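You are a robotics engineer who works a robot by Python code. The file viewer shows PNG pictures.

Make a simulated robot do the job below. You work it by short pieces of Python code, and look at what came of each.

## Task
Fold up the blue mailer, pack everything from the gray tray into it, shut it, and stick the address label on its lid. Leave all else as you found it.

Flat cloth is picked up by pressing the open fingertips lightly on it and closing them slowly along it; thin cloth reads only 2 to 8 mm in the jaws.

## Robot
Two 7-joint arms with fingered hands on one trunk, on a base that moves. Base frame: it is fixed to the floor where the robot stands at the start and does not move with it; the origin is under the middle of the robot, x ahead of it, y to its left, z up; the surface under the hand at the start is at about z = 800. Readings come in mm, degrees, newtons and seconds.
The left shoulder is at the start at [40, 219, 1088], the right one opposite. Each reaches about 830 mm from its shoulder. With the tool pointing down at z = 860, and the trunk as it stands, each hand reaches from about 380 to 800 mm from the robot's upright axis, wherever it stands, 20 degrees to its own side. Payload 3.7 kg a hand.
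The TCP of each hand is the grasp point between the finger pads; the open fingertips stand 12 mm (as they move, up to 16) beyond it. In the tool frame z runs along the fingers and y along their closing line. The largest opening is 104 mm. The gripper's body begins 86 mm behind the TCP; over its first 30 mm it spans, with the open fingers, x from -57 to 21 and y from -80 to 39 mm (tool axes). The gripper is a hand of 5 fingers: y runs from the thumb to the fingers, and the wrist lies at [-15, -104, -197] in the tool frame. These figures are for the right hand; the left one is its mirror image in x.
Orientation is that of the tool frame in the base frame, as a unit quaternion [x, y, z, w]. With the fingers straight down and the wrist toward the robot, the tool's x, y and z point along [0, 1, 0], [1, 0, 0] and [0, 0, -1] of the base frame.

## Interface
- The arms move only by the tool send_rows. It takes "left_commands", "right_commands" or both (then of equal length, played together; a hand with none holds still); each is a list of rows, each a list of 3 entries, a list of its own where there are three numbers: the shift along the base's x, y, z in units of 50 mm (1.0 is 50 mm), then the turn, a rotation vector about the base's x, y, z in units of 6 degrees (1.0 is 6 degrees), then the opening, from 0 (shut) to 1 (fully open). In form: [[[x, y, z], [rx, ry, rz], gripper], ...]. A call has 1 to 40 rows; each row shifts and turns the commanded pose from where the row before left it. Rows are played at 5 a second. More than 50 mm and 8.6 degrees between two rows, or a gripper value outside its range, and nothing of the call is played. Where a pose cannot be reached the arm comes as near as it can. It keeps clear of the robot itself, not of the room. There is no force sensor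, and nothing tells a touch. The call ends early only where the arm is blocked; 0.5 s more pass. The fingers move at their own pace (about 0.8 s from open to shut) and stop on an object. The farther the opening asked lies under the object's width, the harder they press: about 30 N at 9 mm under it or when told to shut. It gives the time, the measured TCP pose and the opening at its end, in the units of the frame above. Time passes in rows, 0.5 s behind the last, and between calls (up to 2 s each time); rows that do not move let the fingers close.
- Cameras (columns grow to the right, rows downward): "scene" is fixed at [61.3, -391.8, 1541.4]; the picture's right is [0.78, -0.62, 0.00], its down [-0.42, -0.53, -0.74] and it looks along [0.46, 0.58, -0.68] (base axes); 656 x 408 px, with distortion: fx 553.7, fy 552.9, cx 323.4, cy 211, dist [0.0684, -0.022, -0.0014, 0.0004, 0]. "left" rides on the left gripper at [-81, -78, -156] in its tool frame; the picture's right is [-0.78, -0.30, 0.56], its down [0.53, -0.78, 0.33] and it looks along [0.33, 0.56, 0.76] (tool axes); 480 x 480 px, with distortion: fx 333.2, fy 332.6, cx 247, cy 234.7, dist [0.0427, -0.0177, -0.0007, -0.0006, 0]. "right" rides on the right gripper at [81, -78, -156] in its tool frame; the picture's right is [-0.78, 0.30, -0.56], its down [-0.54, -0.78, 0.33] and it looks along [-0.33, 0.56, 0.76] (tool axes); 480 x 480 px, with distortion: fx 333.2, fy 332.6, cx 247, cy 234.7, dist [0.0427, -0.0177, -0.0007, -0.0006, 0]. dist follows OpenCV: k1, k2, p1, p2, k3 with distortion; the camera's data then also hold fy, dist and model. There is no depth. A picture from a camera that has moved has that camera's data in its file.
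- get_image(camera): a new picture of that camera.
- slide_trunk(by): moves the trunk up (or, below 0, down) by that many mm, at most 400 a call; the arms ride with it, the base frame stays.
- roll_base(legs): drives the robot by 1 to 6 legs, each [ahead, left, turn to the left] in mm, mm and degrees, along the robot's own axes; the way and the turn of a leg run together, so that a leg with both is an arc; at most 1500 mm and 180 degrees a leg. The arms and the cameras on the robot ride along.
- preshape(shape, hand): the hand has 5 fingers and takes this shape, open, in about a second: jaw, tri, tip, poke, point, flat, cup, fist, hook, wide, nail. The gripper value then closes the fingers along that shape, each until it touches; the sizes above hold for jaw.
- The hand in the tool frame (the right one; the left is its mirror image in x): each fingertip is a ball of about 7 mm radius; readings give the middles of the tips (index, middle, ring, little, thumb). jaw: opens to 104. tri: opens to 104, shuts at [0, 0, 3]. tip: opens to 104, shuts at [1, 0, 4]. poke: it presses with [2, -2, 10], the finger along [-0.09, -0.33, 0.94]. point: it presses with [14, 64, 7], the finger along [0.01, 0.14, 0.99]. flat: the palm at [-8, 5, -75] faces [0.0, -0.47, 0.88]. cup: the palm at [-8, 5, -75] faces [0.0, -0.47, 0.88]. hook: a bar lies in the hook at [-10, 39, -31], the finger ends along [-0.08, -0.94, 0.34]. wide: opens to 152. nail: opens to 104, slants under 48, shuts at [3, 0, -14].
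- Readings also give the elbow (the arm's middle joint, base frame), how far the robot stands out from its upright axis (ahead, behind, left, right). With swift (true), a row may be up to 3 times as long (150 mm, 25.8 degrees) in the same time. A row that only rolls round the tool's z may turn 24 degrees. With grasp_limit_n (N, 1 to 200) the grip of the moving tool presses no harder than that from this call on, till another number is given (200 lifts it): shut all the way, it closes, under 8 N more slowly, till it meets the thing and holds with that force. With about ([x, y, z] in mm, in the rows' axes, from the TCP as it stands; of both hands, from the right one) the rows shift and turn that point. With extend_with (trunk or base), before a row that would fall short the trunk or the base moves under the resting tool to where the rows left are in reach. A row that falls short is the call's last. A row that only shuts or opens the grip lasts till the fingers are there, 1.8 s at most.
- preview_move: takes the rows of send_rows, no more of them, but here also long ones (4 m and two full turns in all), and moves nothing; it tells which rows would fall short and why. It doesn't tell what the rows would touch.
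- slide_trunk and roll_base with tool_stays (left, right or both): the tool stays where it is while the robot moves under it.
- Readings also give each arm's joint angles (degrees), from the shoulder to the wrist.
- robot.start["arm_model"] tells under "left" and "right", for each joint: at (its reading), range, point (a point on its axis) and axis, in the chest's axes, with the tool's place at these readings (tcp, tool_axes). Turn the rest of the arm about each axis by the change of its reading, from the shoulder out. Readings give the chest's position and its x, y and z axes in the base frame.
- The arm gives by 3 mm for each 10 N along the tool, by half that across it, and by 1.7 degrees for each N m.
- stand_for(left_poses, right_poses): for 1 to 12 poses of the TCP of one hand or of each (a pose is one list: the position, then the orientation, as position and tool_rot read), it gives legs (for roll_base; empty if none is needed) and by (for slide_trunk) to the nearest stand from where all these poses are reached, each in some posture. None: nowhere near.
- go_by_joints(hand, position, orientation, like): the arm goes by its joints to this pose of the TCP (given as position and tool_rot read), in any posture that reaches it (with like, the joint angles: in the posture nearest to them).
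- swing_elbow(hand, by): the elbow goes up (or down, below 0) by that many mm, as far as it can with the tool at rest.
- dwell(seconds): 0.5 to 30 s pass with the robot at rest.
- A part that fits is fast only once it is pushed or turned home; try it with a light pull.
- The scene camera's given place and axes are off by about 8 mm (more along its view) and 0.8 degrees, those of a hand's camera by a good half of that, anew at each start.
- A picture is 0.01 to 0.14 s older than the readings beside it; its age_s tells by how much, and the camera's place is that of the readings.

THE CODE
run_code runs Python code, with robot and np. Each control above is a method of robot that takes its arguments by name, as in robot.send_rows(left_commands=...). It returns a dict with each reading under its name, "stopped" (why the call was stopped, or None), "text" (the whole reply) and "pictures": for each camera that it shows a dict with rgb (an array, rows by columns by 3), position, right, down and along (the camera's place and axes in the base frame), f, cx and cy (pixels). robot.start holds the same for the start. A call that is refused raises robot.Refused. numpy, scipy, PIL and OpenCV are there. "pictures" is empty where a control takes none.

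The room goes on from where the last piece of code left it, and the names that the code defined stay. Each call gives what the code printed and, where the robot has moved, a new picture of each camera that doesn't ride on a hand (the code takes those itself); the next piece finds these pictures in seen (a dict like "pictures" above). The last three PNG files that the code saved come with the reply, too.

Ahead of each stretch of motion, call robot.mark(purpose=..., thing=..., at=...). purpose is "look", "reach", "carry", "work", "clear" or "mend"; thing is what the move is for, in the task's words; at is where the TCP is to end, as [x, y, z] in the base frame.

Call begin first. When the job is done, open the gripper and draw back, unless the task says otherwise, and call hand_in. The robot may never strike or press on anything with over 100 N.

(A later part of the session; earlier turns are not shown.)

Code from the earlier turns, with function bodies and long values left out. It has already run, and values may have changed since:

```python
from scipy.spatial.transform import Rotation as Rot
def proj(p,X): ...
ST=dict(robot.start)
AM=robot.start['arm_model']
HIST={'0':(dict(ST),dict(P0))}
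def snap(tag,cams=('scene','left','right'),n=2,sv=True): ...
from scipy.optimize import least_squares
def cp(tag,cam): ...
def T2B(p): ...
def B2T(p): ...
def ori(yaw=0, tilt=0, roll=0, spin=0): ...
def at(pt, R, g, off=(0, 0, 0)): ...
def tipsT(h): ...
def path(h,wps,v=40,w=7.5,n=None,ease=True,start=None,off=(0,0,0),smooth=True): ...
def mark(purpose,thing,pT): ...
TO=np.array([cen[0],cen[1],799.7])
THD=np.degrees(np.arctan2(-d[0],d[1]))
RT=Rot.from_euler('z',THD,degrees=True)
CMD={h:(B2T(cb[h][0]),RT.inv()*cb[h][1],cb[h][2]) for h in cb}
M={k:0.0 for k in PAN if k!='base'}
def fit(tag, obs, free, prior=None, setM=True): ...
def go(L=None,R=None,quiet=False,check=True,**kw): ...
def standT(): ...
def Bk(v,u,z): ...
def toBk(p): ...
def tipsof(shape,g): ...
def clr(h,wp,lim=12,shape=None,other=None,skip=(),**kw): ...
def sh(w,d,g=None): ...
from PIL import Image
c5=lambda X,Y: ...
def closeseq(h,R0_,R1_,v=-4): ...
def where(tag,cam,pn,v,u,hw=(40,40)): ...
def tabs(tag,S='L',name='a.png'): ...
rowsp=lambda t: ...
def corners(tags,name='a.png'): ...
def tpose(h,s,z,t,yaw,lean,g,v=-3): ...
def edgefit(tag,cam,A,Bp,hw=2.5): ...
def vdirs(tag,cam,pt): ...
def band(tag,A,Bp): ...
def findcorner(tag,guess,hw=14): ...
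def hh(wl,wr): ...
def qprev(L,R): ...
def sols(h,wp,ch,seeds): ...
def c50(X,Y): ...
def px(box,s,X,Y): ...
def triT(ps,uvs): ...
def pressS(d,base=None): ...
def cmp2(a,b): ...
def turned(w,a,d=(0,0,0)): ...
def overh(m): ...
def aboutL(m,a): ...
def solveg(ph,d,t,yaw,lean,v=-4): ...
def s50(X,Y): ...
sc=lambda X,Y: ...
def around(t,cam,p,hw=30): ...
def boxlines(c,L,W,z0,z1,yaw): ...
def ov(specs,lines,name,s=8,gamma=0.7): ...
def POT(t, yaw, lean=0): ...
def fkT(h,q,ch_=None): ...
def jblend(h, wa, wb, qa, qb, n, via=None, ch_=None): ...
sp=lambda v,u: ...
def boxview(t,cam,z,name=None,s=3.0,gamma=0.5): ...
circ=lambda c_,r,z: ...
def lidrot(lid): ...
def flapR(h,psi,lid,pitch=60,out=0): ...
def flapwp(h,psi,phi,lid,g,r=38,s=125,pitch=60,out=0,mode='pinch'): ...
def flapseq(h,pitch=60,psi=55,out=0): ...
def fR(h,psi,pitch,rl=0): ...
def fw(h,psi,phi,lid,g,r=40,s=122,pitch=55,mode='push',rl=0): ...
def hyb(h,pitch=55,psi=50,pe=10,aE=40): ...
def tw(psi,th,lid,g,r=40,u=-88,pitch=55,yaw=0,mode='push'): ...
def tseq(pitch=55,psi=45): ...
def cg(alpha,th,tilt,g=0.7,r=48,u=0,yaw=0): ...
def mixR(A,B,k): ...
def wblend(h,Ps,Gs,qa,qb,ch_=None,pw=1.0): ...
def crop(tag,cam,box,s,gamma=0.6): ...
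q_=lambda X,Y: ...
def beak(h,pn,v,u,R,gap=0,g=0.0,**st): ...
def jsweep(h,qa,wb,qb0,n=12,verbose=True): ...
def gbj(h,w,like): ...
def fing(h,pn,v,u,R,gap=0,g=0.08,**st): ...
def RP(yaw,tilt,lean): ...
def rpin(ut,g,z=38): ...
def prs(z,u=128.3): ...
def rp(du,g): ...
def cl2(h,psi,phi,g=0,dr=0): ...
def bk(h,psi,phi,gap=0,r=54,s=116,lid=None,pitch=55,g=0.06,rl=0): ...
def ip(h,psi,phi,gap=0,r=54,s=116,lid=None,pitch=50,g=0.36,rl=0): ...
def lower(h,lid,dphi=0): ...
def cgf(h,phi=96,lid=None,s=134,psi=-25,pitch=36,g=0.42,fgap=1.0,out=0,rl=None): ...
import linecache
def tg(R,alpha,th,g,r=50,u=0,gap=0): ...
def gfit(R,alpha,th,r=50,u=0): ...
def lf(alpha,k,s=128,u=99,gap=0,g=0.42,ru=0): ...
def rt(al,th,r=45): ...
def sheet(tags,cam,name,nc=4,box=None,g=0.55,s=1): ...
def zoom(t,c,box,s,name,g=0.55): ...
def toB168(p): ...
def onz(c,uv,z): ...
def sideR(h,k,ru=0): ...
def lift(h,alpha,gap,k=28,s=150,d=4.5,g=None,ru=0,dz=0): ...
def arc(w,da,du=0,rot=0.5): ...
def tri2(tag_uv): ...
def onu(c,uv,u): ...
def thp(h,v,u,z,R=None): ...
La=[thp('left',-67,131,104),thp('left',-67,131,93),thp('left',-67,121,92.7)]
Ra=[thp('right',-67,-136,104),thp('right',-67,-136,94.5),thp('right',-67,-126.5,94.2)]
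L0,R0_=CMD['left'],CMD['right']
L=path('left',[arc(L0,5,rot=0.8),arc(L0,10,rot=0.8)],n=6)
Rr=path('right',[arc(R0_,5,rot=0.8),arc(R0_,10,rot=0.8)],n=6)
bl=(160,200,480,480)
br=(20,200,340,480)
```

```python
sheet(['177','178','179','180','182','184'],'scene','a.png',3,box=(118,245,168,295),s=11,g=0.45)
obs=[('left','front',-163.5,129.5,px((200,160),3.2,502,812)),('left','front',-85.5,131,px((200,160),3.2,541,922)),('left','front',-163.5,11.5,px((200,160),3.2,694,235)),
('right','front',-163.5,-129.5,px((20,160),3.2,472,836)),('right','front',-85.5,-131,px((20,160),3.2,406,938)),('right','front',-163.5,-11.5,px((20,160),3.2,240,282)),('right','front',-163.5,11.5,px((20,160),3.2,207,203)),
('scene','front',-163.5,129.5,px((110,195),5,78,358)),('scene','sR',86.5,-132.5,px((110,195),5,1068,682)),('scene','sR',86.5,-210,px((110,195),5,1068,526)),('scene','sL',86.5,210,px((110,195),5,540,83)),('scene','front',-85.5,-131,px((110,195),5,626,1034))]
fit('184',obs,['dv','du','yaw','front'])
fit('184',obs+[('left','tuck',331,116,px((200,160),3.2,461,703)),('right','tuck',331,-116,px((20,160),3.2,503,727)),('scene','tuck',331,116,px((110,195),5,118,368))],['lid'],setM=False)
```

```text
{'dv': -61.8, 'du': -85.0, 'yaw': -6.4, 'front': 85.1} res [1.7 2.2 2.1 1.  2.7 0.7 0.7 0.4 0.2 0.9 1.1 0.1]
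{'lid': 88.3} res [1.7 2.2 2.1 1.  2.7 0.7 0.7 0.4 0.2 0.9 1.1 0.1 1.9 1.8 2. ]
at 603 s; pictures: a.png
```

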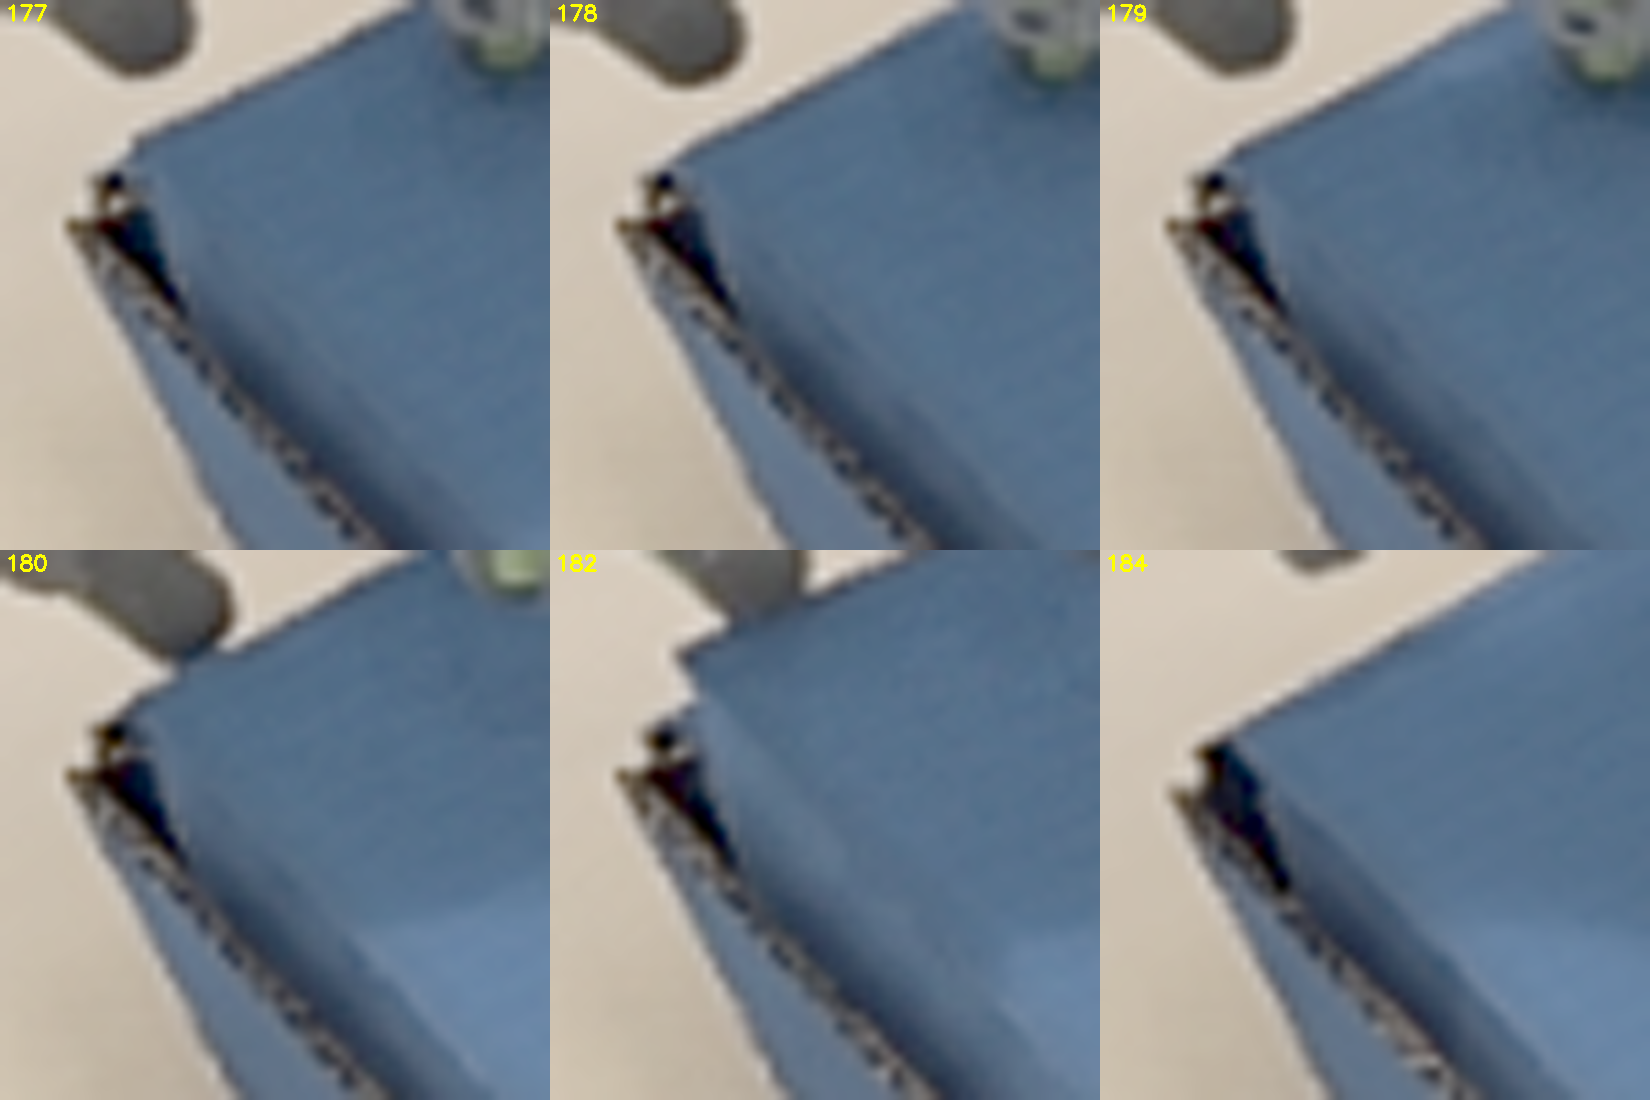

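```python
M['lid']=180-M['back']-2
La=[thp('left',-67,100,108),thp('left',-68,92,98),thp('left',-68,92,88)]
Ra=[thp('right',-67,-103,108),thp('right',-68,-95,99.5),thp('right',-68,-95,89.5)]
L=path('left',La[:2],n=4)+path('left',La[2:],n=4,start=La[1]); Rr=path('right',Ra[:2],n=4)+path('right',Ra[2:],n=4,start=Ra[1])
print(hh(L[-1],Rr[-1]),clr('left',La[1],15),clr('right',Ra[1],15))
mark('work','lid of the mailer',Rr[-1][0])
go(L,Rr)
print(np.round(toBk(tipsT('left')[4]),1),np.round(toBk(tipsT('right')[4]),1))
snap('185',sv=False,n=3)
zoom('185','left',(200,160,480,480),3.2,'a.png',0.5); zoom('185','right',(20,160,300,480),3.2,'b.png',0.5); zoom('185','scene',(110,195,340,408),5,'c.png',0.5)
```

```text
(78, 'idx6', 'idx6') lid:th6 6, tuck:th6 12 lid:th6 7, tuck:th6 13
t 605.1 stopped None base [-184.6, -15.0, 11.6] chest z 1085.0
left T [-101.7   -7.9   97. ] dev [-0.4  0.1 -0.9] rot [0.2 0.3 0.1] w 43.7 q [62, 62, -61, 113, 99, -49, -8]
    idx [-88.8 -34.3 101.8] mid [-76.1 -24.7  97.8] thumb [-120.1   13.5   87. ] tool [-5.4, 29.0, 3.8] [-0.6, -29.8, 3.0]
right T [-113.7 -151.    98.7] dev [-0.8  1.3 -1.9] rot [-0.4  0.   0.2] w 54.3 q [84, 45, -89, 124, 52, -45, 58]
    idx [ -91.1 -124.6  104.6] mid [ -80.  -137.4  100.8] thumb [-140.3 -170.    87.5] tool [6.4, 34.4, 4.3] [0.3, -34.4, 2.9]
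[-68.9  91.5  87. ] [-68.6 -93.2  87.5]
at 605 s; pictures: scene, a.png, b.png, c.png
```

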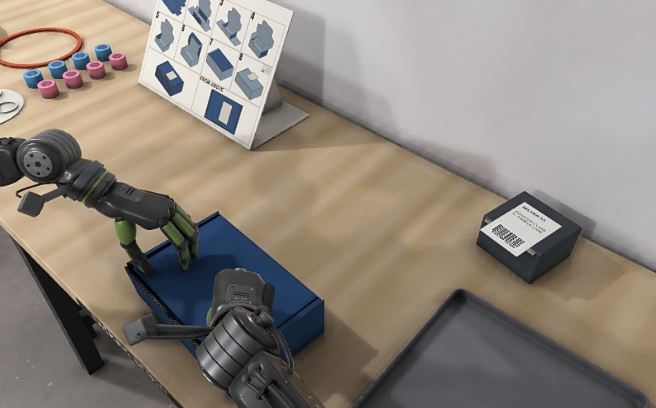

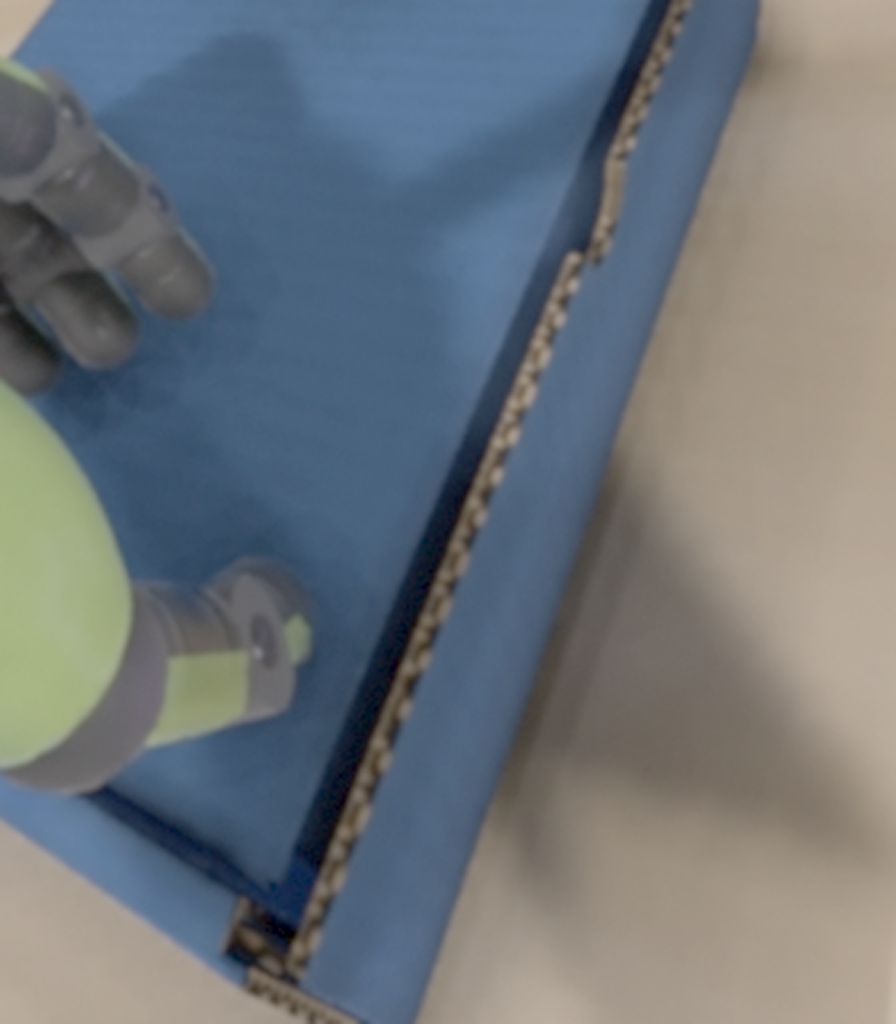

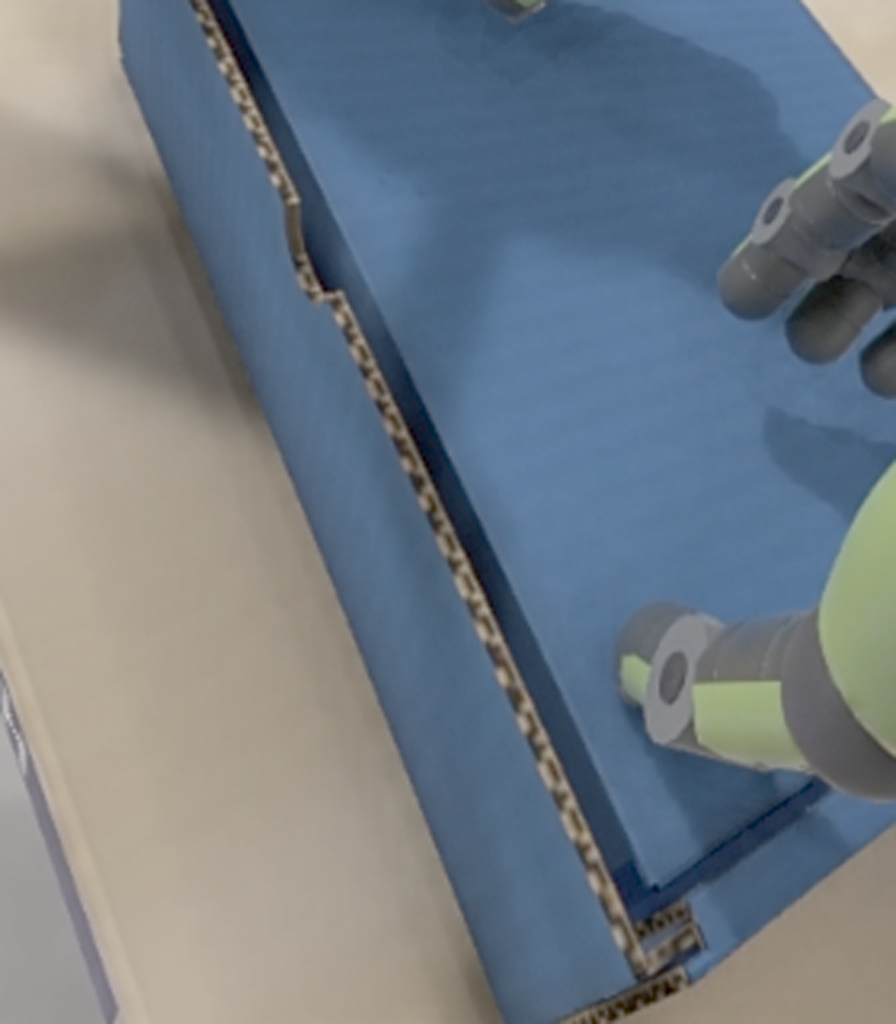

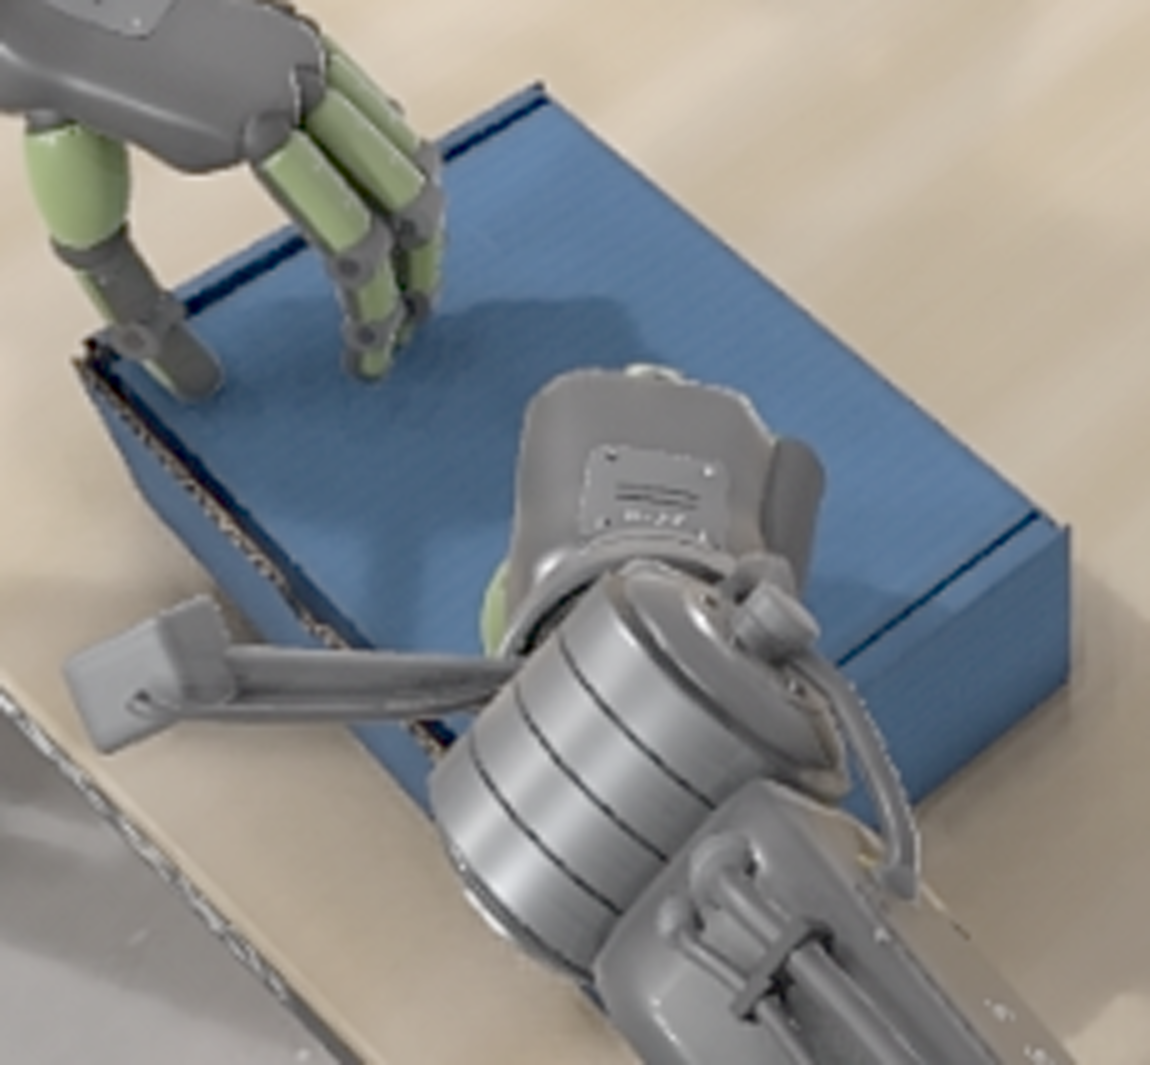

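```python
L=path('left',[sh(CMD['left'],[0,0,-3.5])],n=2,ease=False); Rr=path('right',[sh(CMD['right'],[0,0,-3.5])],n=2,ease=False)
go(L,Rr)
print(np.round(toBk(tipsT('left')[4]),1),np.round(toBk(tipsT('right')[4]),1))
snap('186',sv=False,n=3)
zoom('186','scene',(110,195,340,408),4,'c.png',0.5)
zoom('186','scene',(465,180,595,295),8,'a.png',0.6)
sheet(['163','164','165','167','168','132'],'right','b.png',3,s=1.2)
```

```text
t 606.0 stopped None base [-184.6, -15.0, 11.6] chest z 1085.6
left T [-101.7   -6.    96.9] dev [-0.3  2.   2.5] rot [0.2 0.1 0.1] w 43.7 q [61, 62, -61, 113, 99, -49, -8]
    idx [-88.8 -32.4 101.7] mid [-76.1 -22.7  97.8] thumb [-119.1   14.8   87.3] tool [-5.4, 29.0, 3.8] [-0.3, -28.7, 2.8]
right T [-113.2 -151.2   98. ] dev [-0.2  1.1  0.9] rot [-0.4 -0.1  0.2] w 53.6 q [84, 45, -89, 124, 52, -45, 58]
    idx [ -90.5 -124.8  103.9] mid [ -79.4 -137.6  100.1] thumb [-139.3 -169.9   86.9] tool [6.4, 34.4, 4.3] [0.3, -33.9, 3.0]
[-68.1  92.9  87.3] [-67.6 -92.9  86.9]
at 606 s; pictures: scene, c.png, a.png, b.png
```

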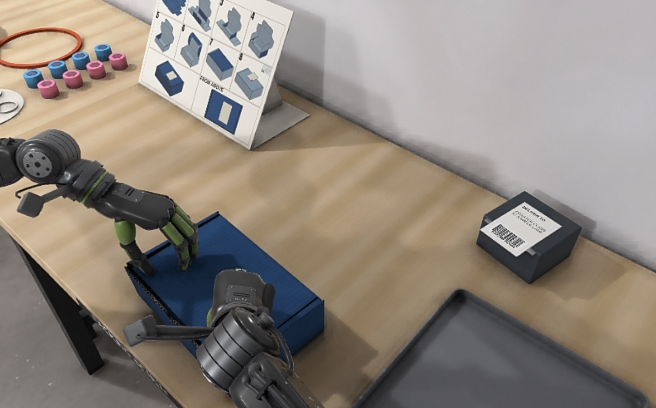

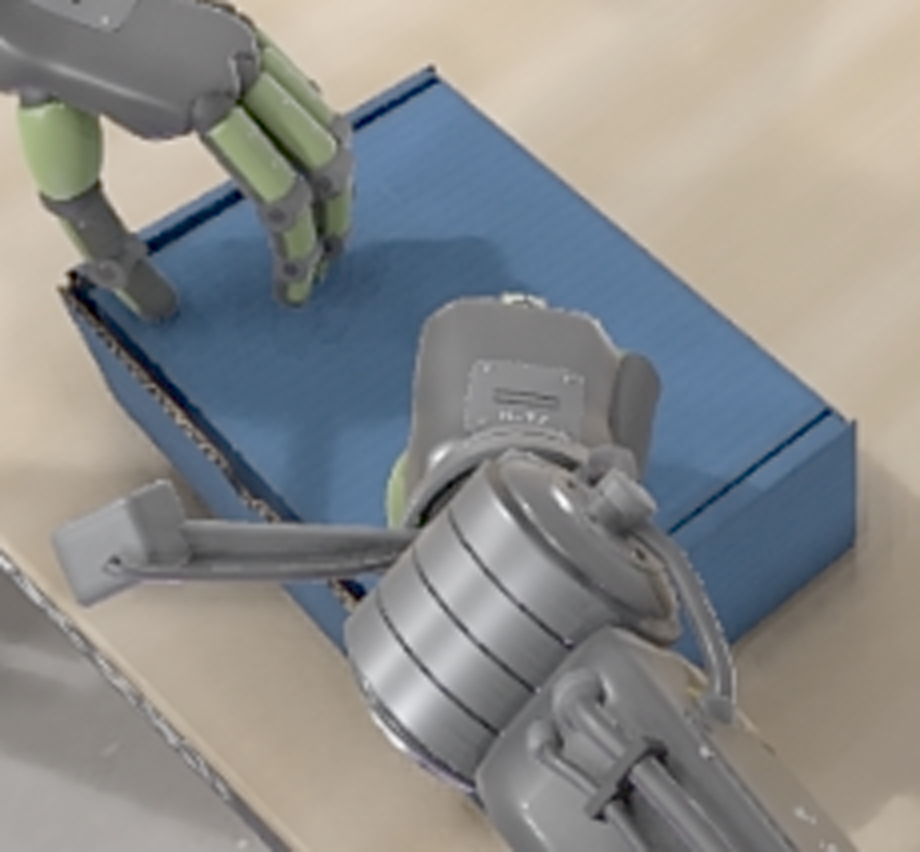

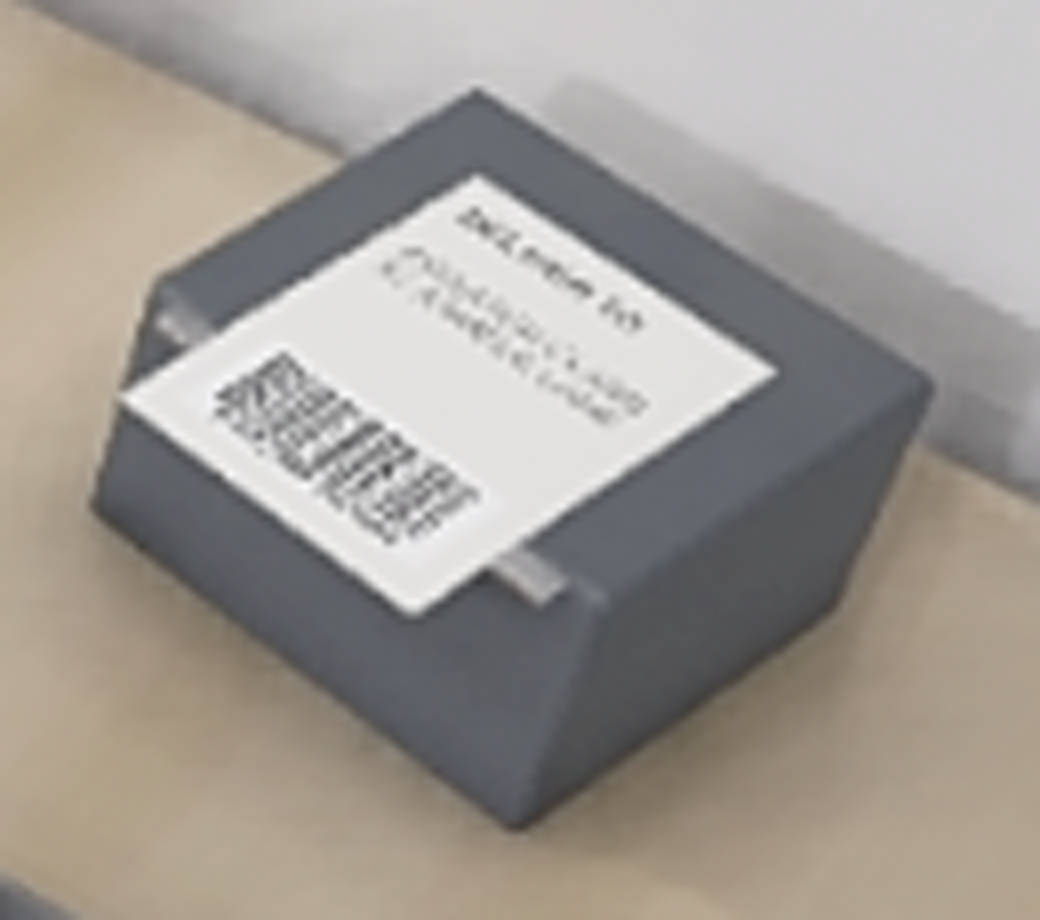

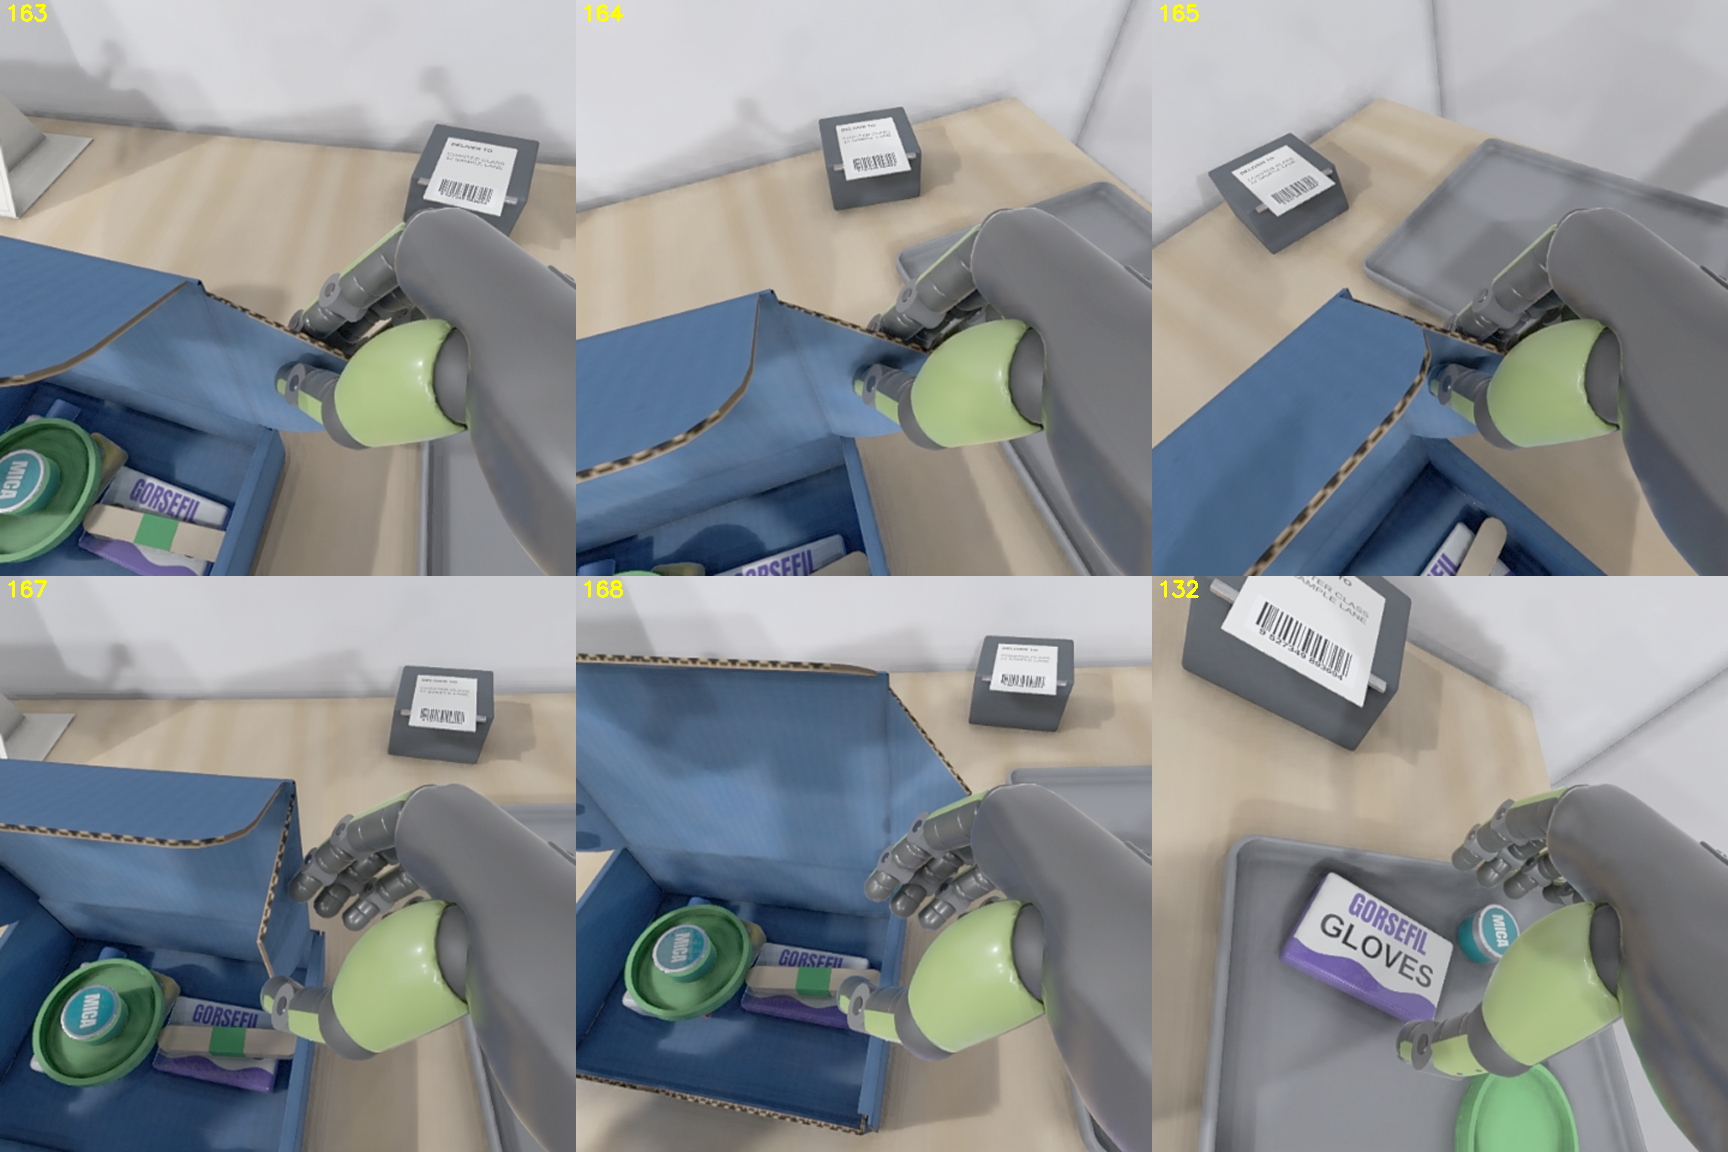

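```python
a=zoom('132','right',(0,0,240,170),5,None,0.7); b=zoom('163','right',(320,90,470,210),7,None,0.7); c=zoom('168','left',(340,40,480,160),7,None,0.7); d=zoom('170','left',(160,120,280,210),9,None,0.7)
Image.fromarray(a).save('a.png')
def hs(ims):
    H=max(i.shape[0] for i in ims); return np.hstack([np.pad(i,((0,H-i.shape[0]),(0,0),(0,0))) for i in ims])
Image.fromarray(hs([b,c])).save('b.png')
Image.fromarray(hs([d,zoom('164','left',(0,0,220,200),4,None,0.9)])).save('c.png')
```

```text
at 606 s; pictures: a.png, c.png
```

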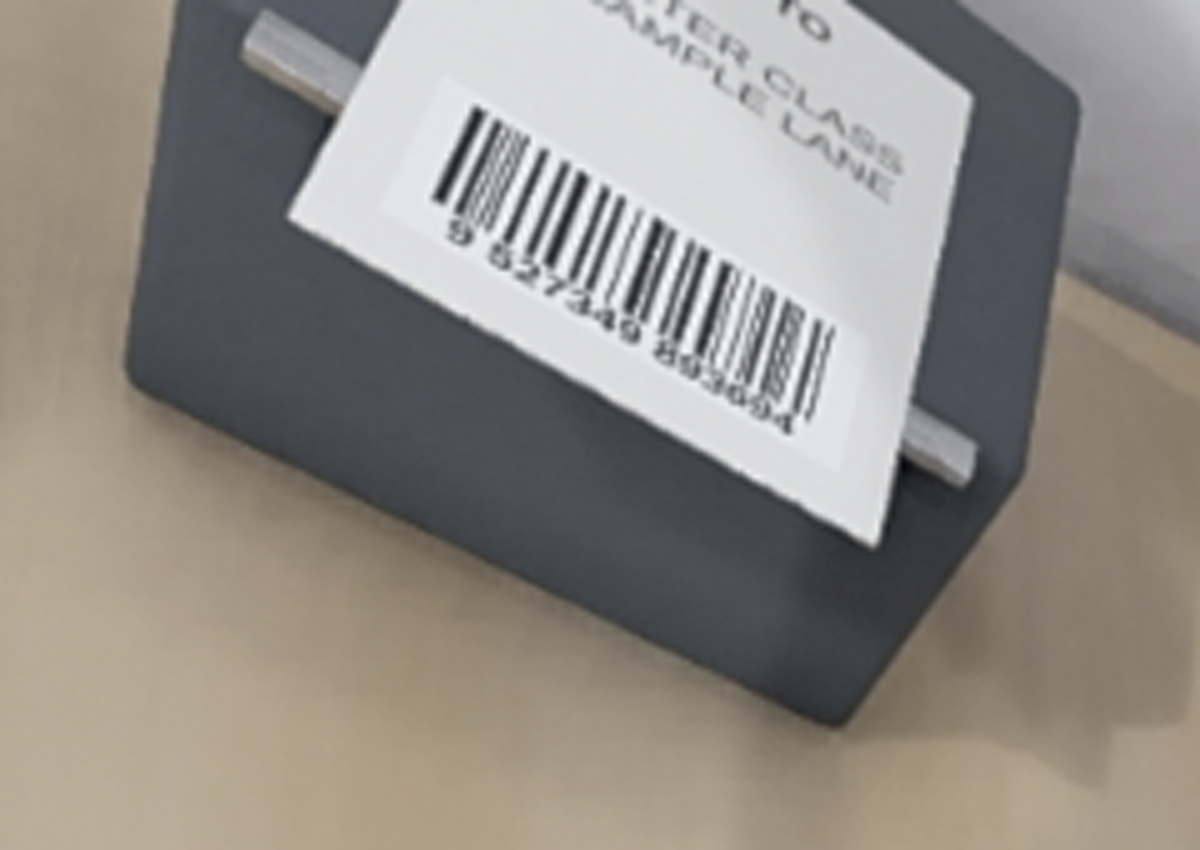

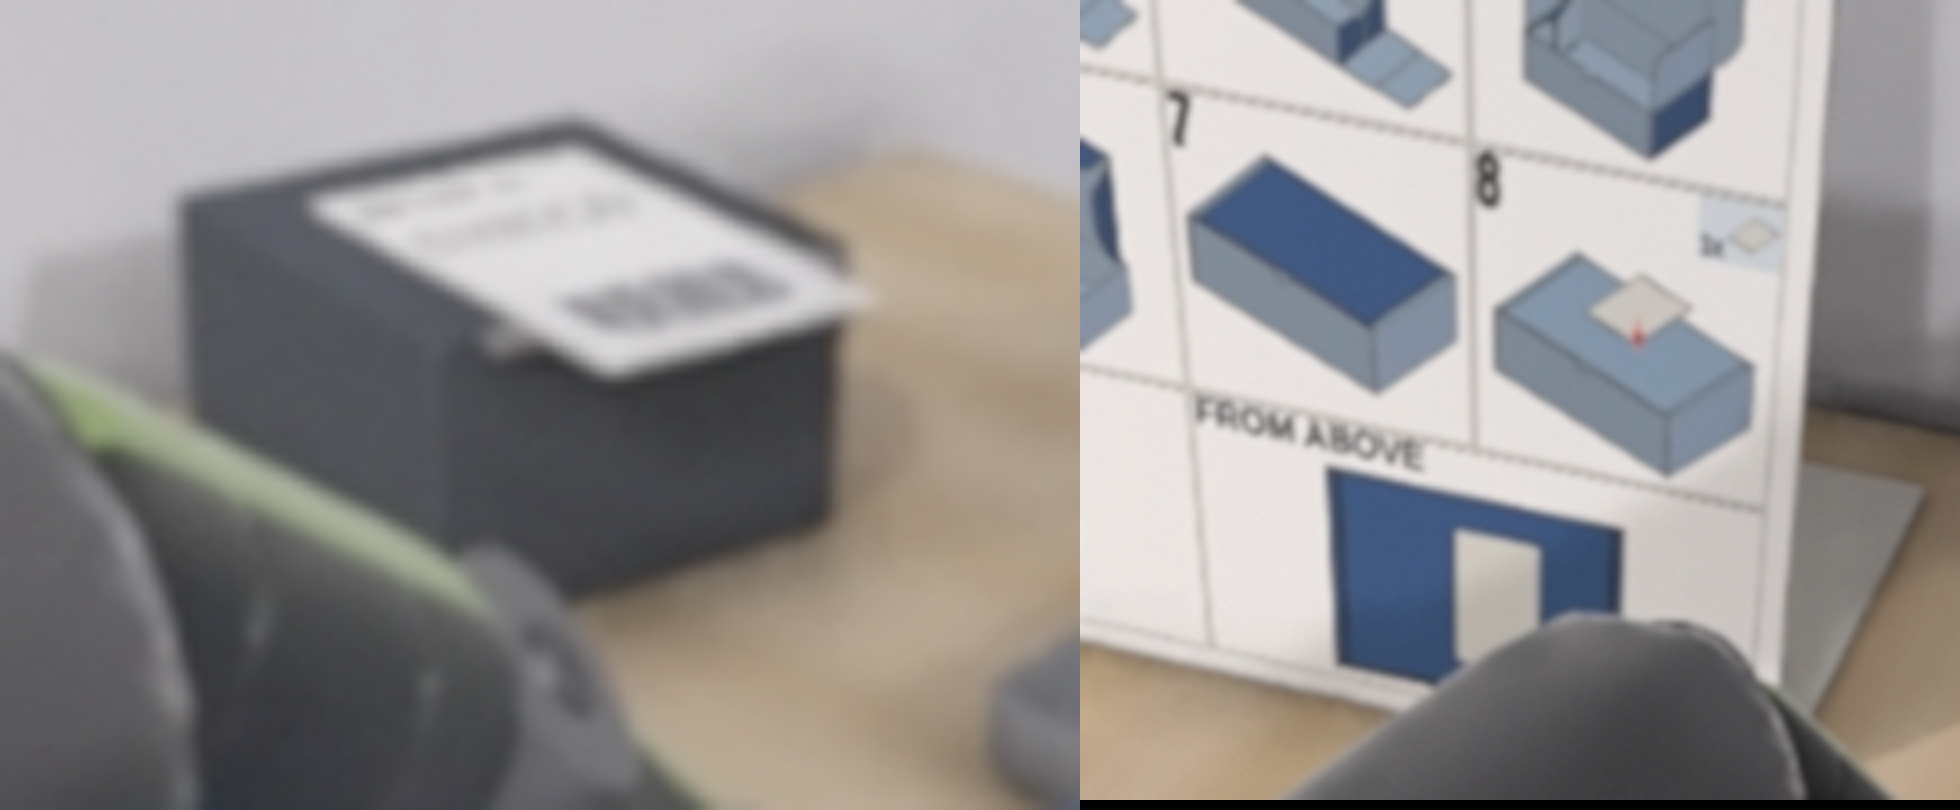

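```python
V=[(cp('132','right'),(0,0),5),(cp('186','scene'),(465,180),8),(cp('170','left'),(160,120),9)]
P={'lab NL':[(288,215),(120,400),(612,378)],'lab NR':[(878,548),(412,617),(878,298)],'lab FR':[(972,95),(778,372),(572,147)],'lab FL':[None,(476,175),(308,203)],
'bar L':[(243,50),(160,325),(500,345)],'bar R':[(965,478),(545,600),None],'bot FL':[(128,378),(92,505),None],'bot FR':[(838,728),(517,832),(830,525)],'top FR':[(1027,465),(607,600),None],'top BR':[(1080,97),(935,385),(575,117)],'top BL':[None,(477,88),(180,197)],'top FL':[None,(160,280),(442,325)]}
DP={}
for k,v in P.items():
    x,r=triT([V[i][0] for i in range(3) if v[i]],[px(V[i][1],V[i][2],*v[i]) for i in range(3) if v[i]]); DP[k]=x; print(k,np.round(x,1),r)
e=DP['lab NL']-DP['lab NR']; f=(DP['lab FR']+DP['lab FL']-DP['lab NR']-DP['lab NL'])/2
print('width',np.linalg.norm(e),'len',np.linalg.norm(f),'yaw',np.degrees(np.arctan2(f[1],f[0])),np.degrees(np.arctan2(-e[0],e[1])))
LO=(DP['lab NL']+DP['lab NR'])/2; lyaw=np.degrees(np.arctan2(f[1],f[0])); RLb=Rot.from_euler('z',lyaw,degrees=True)
for k in DP: print(k,np.round(RLb.inv().apply(DP[k]-[LO[0],LO[1],0]),1))
print(standT())
```

```text
lab NL [ 298.3 -326.7   72.3] [ 0.3  0.3 -1.1  0.  -1.2 -0.8]
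lab NR [ 280.8 -402.4   72.2] [ 0.1 -0.3 -0.2  0.4  0.1  0.2]
lab FR [ 394.6 -429.1   73.3] [ 0.2  0.  -0.2  0.1 -0.3 -0. ]
lab FL [ 411.  -354.1   73.7] [-0.1  0.4 -0.3 -0.3]
bar L [ 323.9 -320.8   72.1] [ 0.8 -0.  -1.8 -0.1 -1.   0.2]
bar R [ 304.6 -420.1   69.9] [ 0.  -0.2 -0.2  0.5]
bot FL [ 339.8 -314.7   -4. ] [ 0.1 -0.4 -0.5  1. ]
bot FR [ 309.8 -430.4   -1. ] [ 0.1 -0.4 -0.4  0.7 -0.1 -0.1]
top FR [ 309.2 -430.1   73.2] [ 0.  -0.2 -0.1  0.5]
top BR [ 415.  -455.2   71.5] [-0.2  0.3  0.1 -0.3 -0.  -0.6]
top BL [ 440.3 -340.9   71.5] [-0.1  0.7 -0.5 -0.6]
top FL [ 335.2 -317.6   74.8] [-0.   0.1 -0.1 -0.1]
width 77.73792217076041 len 116.45449550478125 yaw -13.452509514268112 -13.035819637100094
lab NL [-0.3 38.9 72.3]
lab NR [  0.3 -38.9  72.2]
lab FR [117.2 -38.4  73.3]
lab FL [115.7  38.4  73.7]
bar L [23.3 50.5 72.1]
bar R [ 27.5 -50.6  69.9]
bot FL [37.3 60.1 -4. ]
bot FR [ 35.  -59.4  -1. ]
top FR [ 34.4 -59.2  73.2]
top BR [143.1 -59.   71.5]
top BL [141.1  58.   71.5]
top FL [33.4 56.2 74.8]
(np.float64(-548.5540578109567), np.float64(-141.11141792293594), np.float64(-0.5107978737834138))
at 606 s; pictures: none, as the robot has not moved
```

```python
print([ (k,v) for k,v in ST.items() if 'stand' in k or 'trunk' in k or 'chest' in k or 'elbow' in k]); print(TO)
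for k in ('TRAY','tray'):
    if k in globals(): print(k,globals()[k])
cs=cp('186','scene')
def onzT(c,uv,z):
    s=least_squares(lambda x:proj(c,T2B([x[0],x[1],z]))[0]-uv,[0,-300]); return np.round([*s.x,z],1)
x,r=triT([cs,cp('132','right')],[np.array([459,290.]),np.array([(1240-1152)/1.2,(840-576)/1.2])]); print('tray far-left corner',x,r)
print(onzT(cs,np.array([355,406.]),x[2]),onzT(cs,np.array([640,392.]),x[2]))
LP=np.array([LO[0],LO[1],72.5])+RLb.apply([12,0,0]); print(LP)
print(np.round(np.array(AM['right']['point']),0) if 'point' in AM['right'] else AM['right'].keys())
def labR(yaw,p,flip=0,rl=0): return ori(yaw,90-p)*Rot.from_euler('z',flip+rl,degrees=True)
for p,flip in [(25,0),(0,180),(10,180)]:
    R=labR(lyaw,p,flip); print(p,flip,np.round(R.as_matrix().T,2).tolist(),'wrist',np.round(LP+R.apply([-15,-104,-197])))
    ps=[[*T2B(LP),*(RT*R).as_quat()]]
    print(robot.stand_for(right_poses=[[float(a) for a in ps[0]]])['text'][:300])
```

```text
[('left_elbow', [-96.7, 502.7, 1016.5]), ('right_elbow', [178.6, -380.6, 1058.5]), ('trunk travel left (down, up)', [-325.0, 146.0]), ('stands out', [518.0, 388.0, 566.0, 490.0]), ('chest position', [-183.7, -14.7, 1085.6]), ('chest axes', [[0.9789, 0.2041, -0.0004], [-0.2041, 0.9789, -0.0004], [0.0003, 0.0005, 1.0]])]
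[322.13970744 238.05899611 799.7       ]
tray far-left corner [ 210.3487309  -350.14290235   11.66612469] [-0.8  0.5  0.2 -0.3]
[ -61.5 -343.6   11.7] [ 215.7 -632.9   11.7]
[ 301.21482801 -367.3115089    72.5       ]
[[  38. -151.    1.]
 [  38. -220.    0.]
 [ 114. -277.    4.]
 [ 302. -395.   23.]
 [ 333. -319.   72.]
 [ 358. -145.  166.]
 [ 392. -145.  122.]]
25 0 [[0.23, 0.97, 0.0], [0.41, -0.1, 0.91], [0.88, -0.21, -0.42]] wrist [  81. -330.   61.]
legs: [[150.0, 0.0, 0.0]]
by: -100.0
0 180 [[-0.23, -0.97, 0.0], [-0.0, -0.0, -1.0], [0.97, -0.23, -0.0]] wrist [ 113. -307.  177.]
legs: [[150.0, 0.0, 0.0]]
by: 0.0
10 180 [[-0.23, -0.97, 0.0], [-0.17, 0.04, -0.98], [0.96, -0.23, -0.17]] wrist [ 134. -312.  209.]
legs: [[225.0, 0.0, 0.0]]
by: 0.0
at 606 s; pictures: scene
```

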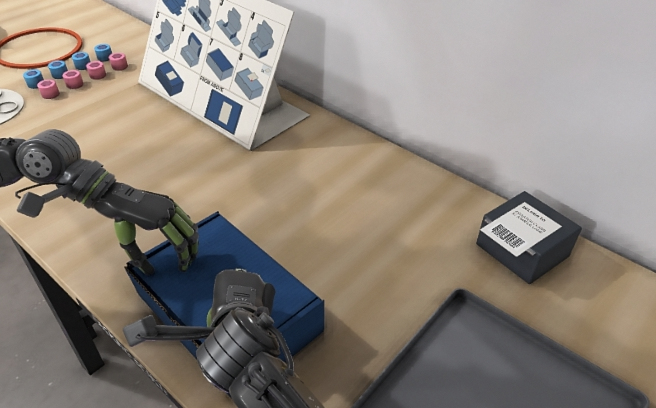

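```python
print(B2T([0,0,800]),THD); print({k:v for k,v in robot.start.items() if k not in ('pictures','arm_model','text')})
last=None
for t,(s,P) in HIST.items():
    x,y,h=s['robot x, y, heading']; p=B2T([x,y,800]); cur=(round(p[0]/5)*5,round(p[1]/5)*5,round(h-THD),round(s['chest position'][2]/20)*20)
    if cur!=last: print(t,cur,s['stands out'])
    last=cur
print(min(s['stands out'][0] for s,P in HIST.values()))
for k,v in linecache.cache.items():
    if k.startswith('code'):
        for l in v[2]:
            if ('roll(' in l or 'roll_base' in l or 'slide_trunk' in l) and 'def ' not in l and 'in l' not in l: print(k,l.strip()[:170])
```

```text
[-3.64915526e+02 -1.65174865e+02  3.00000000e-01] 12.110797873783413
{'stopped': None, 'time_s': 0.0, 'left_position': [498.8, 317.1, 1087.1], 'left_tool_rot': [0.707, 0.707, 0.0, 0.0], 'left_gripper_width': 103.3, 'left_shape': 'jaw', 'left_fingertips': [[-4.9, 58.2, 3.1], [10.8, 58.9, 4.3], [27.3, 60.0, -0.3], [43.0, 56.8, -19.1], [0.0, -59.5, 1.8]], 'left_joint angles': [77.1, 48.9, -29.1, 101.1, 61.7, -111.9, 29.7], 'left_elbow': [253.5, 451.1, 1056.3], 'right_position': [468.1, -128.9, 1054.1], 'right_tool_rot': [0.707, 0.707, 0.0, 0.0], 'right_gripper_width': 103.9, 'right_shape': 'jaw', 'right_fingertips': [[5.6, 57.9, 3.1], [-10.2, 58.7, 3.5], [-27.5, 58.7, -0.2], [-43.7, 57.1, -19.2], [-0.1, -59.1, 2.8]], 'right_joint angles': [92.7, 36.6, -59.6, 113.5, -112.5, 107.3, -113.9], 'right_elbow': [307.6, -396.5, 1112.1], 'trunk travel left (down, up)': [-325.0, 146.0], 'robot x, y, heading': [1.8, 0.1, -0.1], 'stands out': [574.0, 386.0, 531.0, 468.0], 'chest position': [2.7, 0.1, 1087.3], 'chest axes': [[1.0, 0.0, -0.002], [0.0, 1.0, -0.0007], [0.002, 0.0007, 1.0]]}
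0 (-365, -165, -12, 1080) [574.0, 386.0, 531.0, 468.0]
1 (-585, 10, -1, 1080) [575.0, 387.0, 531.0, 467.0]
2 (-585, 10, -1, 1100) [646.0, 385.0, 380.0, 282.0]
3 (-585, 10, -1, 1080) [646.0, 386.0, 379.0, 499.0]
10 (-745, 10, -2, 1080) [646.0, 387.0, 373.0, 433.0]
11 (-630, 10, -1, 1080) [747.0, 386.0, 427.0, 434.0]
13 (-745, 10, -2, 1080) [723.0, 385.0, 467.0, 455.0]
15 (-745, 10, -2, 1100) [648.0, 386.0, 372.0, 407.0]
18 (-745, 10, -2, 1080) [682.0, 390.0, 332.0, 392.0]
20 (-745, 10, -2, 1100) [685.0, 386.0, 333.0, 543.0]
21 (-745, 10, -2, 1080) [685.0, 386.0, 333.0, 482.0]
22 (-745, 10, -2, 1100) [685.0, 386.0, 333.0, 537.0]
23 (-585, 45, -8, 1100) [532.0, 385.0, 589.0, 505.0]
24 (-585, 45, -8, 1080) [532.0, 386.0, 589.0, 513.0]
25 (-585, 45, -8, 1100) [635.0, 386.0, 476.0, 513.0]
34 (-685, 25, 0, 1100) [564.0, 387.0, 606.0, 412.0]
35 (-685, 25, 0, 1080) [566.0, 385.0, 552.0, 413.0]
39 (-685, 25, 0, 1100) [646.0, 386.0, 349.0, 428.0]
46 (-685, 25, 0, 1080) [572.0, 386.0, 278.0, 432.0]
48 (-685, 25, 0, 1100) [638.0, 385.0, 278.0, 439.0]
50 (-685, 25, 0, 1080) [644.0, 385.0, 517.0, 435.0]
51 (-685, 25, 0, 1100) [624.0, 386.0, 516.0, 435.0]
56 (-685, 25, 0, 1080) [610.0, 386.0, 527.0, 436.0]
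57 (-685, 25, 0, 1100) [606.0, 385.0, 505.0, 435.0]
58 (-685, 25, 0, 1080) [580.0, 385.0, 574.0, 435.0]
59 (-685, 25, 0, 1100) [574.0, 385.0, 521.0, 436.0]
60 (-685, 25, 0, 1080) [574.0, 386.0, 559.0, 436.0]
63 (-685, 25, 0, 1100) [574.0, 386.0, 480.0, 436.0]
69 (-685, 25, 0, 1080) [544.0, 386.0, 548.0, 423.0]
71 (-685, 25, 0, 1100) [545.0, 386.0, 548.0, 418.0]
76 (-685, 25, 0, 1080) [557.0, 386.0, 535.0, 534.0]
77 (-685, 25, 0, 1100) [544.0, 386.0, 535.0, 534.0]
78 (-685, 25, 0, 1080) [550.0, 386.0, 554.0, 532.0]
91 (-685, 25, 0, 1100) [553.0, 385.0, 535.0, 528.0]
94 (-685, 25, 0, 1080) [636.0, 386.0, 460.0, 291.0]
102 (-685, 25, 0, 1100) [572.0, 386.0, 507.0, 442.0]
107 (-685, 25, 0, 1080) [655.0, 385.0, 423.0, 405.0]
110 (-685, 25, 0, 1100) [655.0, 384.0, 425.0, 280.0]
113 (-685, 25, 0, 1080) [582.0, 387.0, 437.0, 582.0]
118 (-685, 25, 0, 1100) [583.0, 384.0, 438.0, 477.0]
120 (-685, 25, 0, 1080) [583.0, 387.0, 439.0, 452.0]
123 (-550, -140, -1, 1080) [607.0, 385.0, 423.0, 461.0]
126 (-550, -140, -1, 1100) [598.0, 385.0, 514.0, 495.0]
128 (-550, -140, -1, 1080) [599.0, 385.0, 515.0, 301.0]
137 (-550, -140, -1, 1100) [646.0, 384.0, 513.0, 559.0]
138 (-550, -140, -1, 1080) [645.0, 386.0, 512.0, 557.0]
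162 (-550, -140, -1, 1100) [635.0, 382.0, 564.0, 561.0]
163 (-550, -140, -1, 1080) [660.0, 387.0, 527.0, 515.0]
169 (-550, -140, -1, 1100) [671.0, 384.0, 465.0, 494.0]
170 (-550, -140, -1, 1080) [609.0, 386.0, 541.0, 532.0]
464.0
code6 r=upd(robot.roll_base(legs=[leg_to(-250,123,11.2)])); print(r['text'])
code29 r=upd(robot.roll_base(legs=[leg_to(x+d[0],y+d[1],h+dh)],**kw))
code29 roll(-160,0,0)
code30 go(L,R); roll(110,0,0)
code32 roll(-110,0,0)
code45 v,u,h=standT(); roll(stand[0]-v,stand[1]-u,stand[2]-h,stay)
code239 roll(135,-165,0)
at 606 s; pictures: none, as the robot has not moved
```

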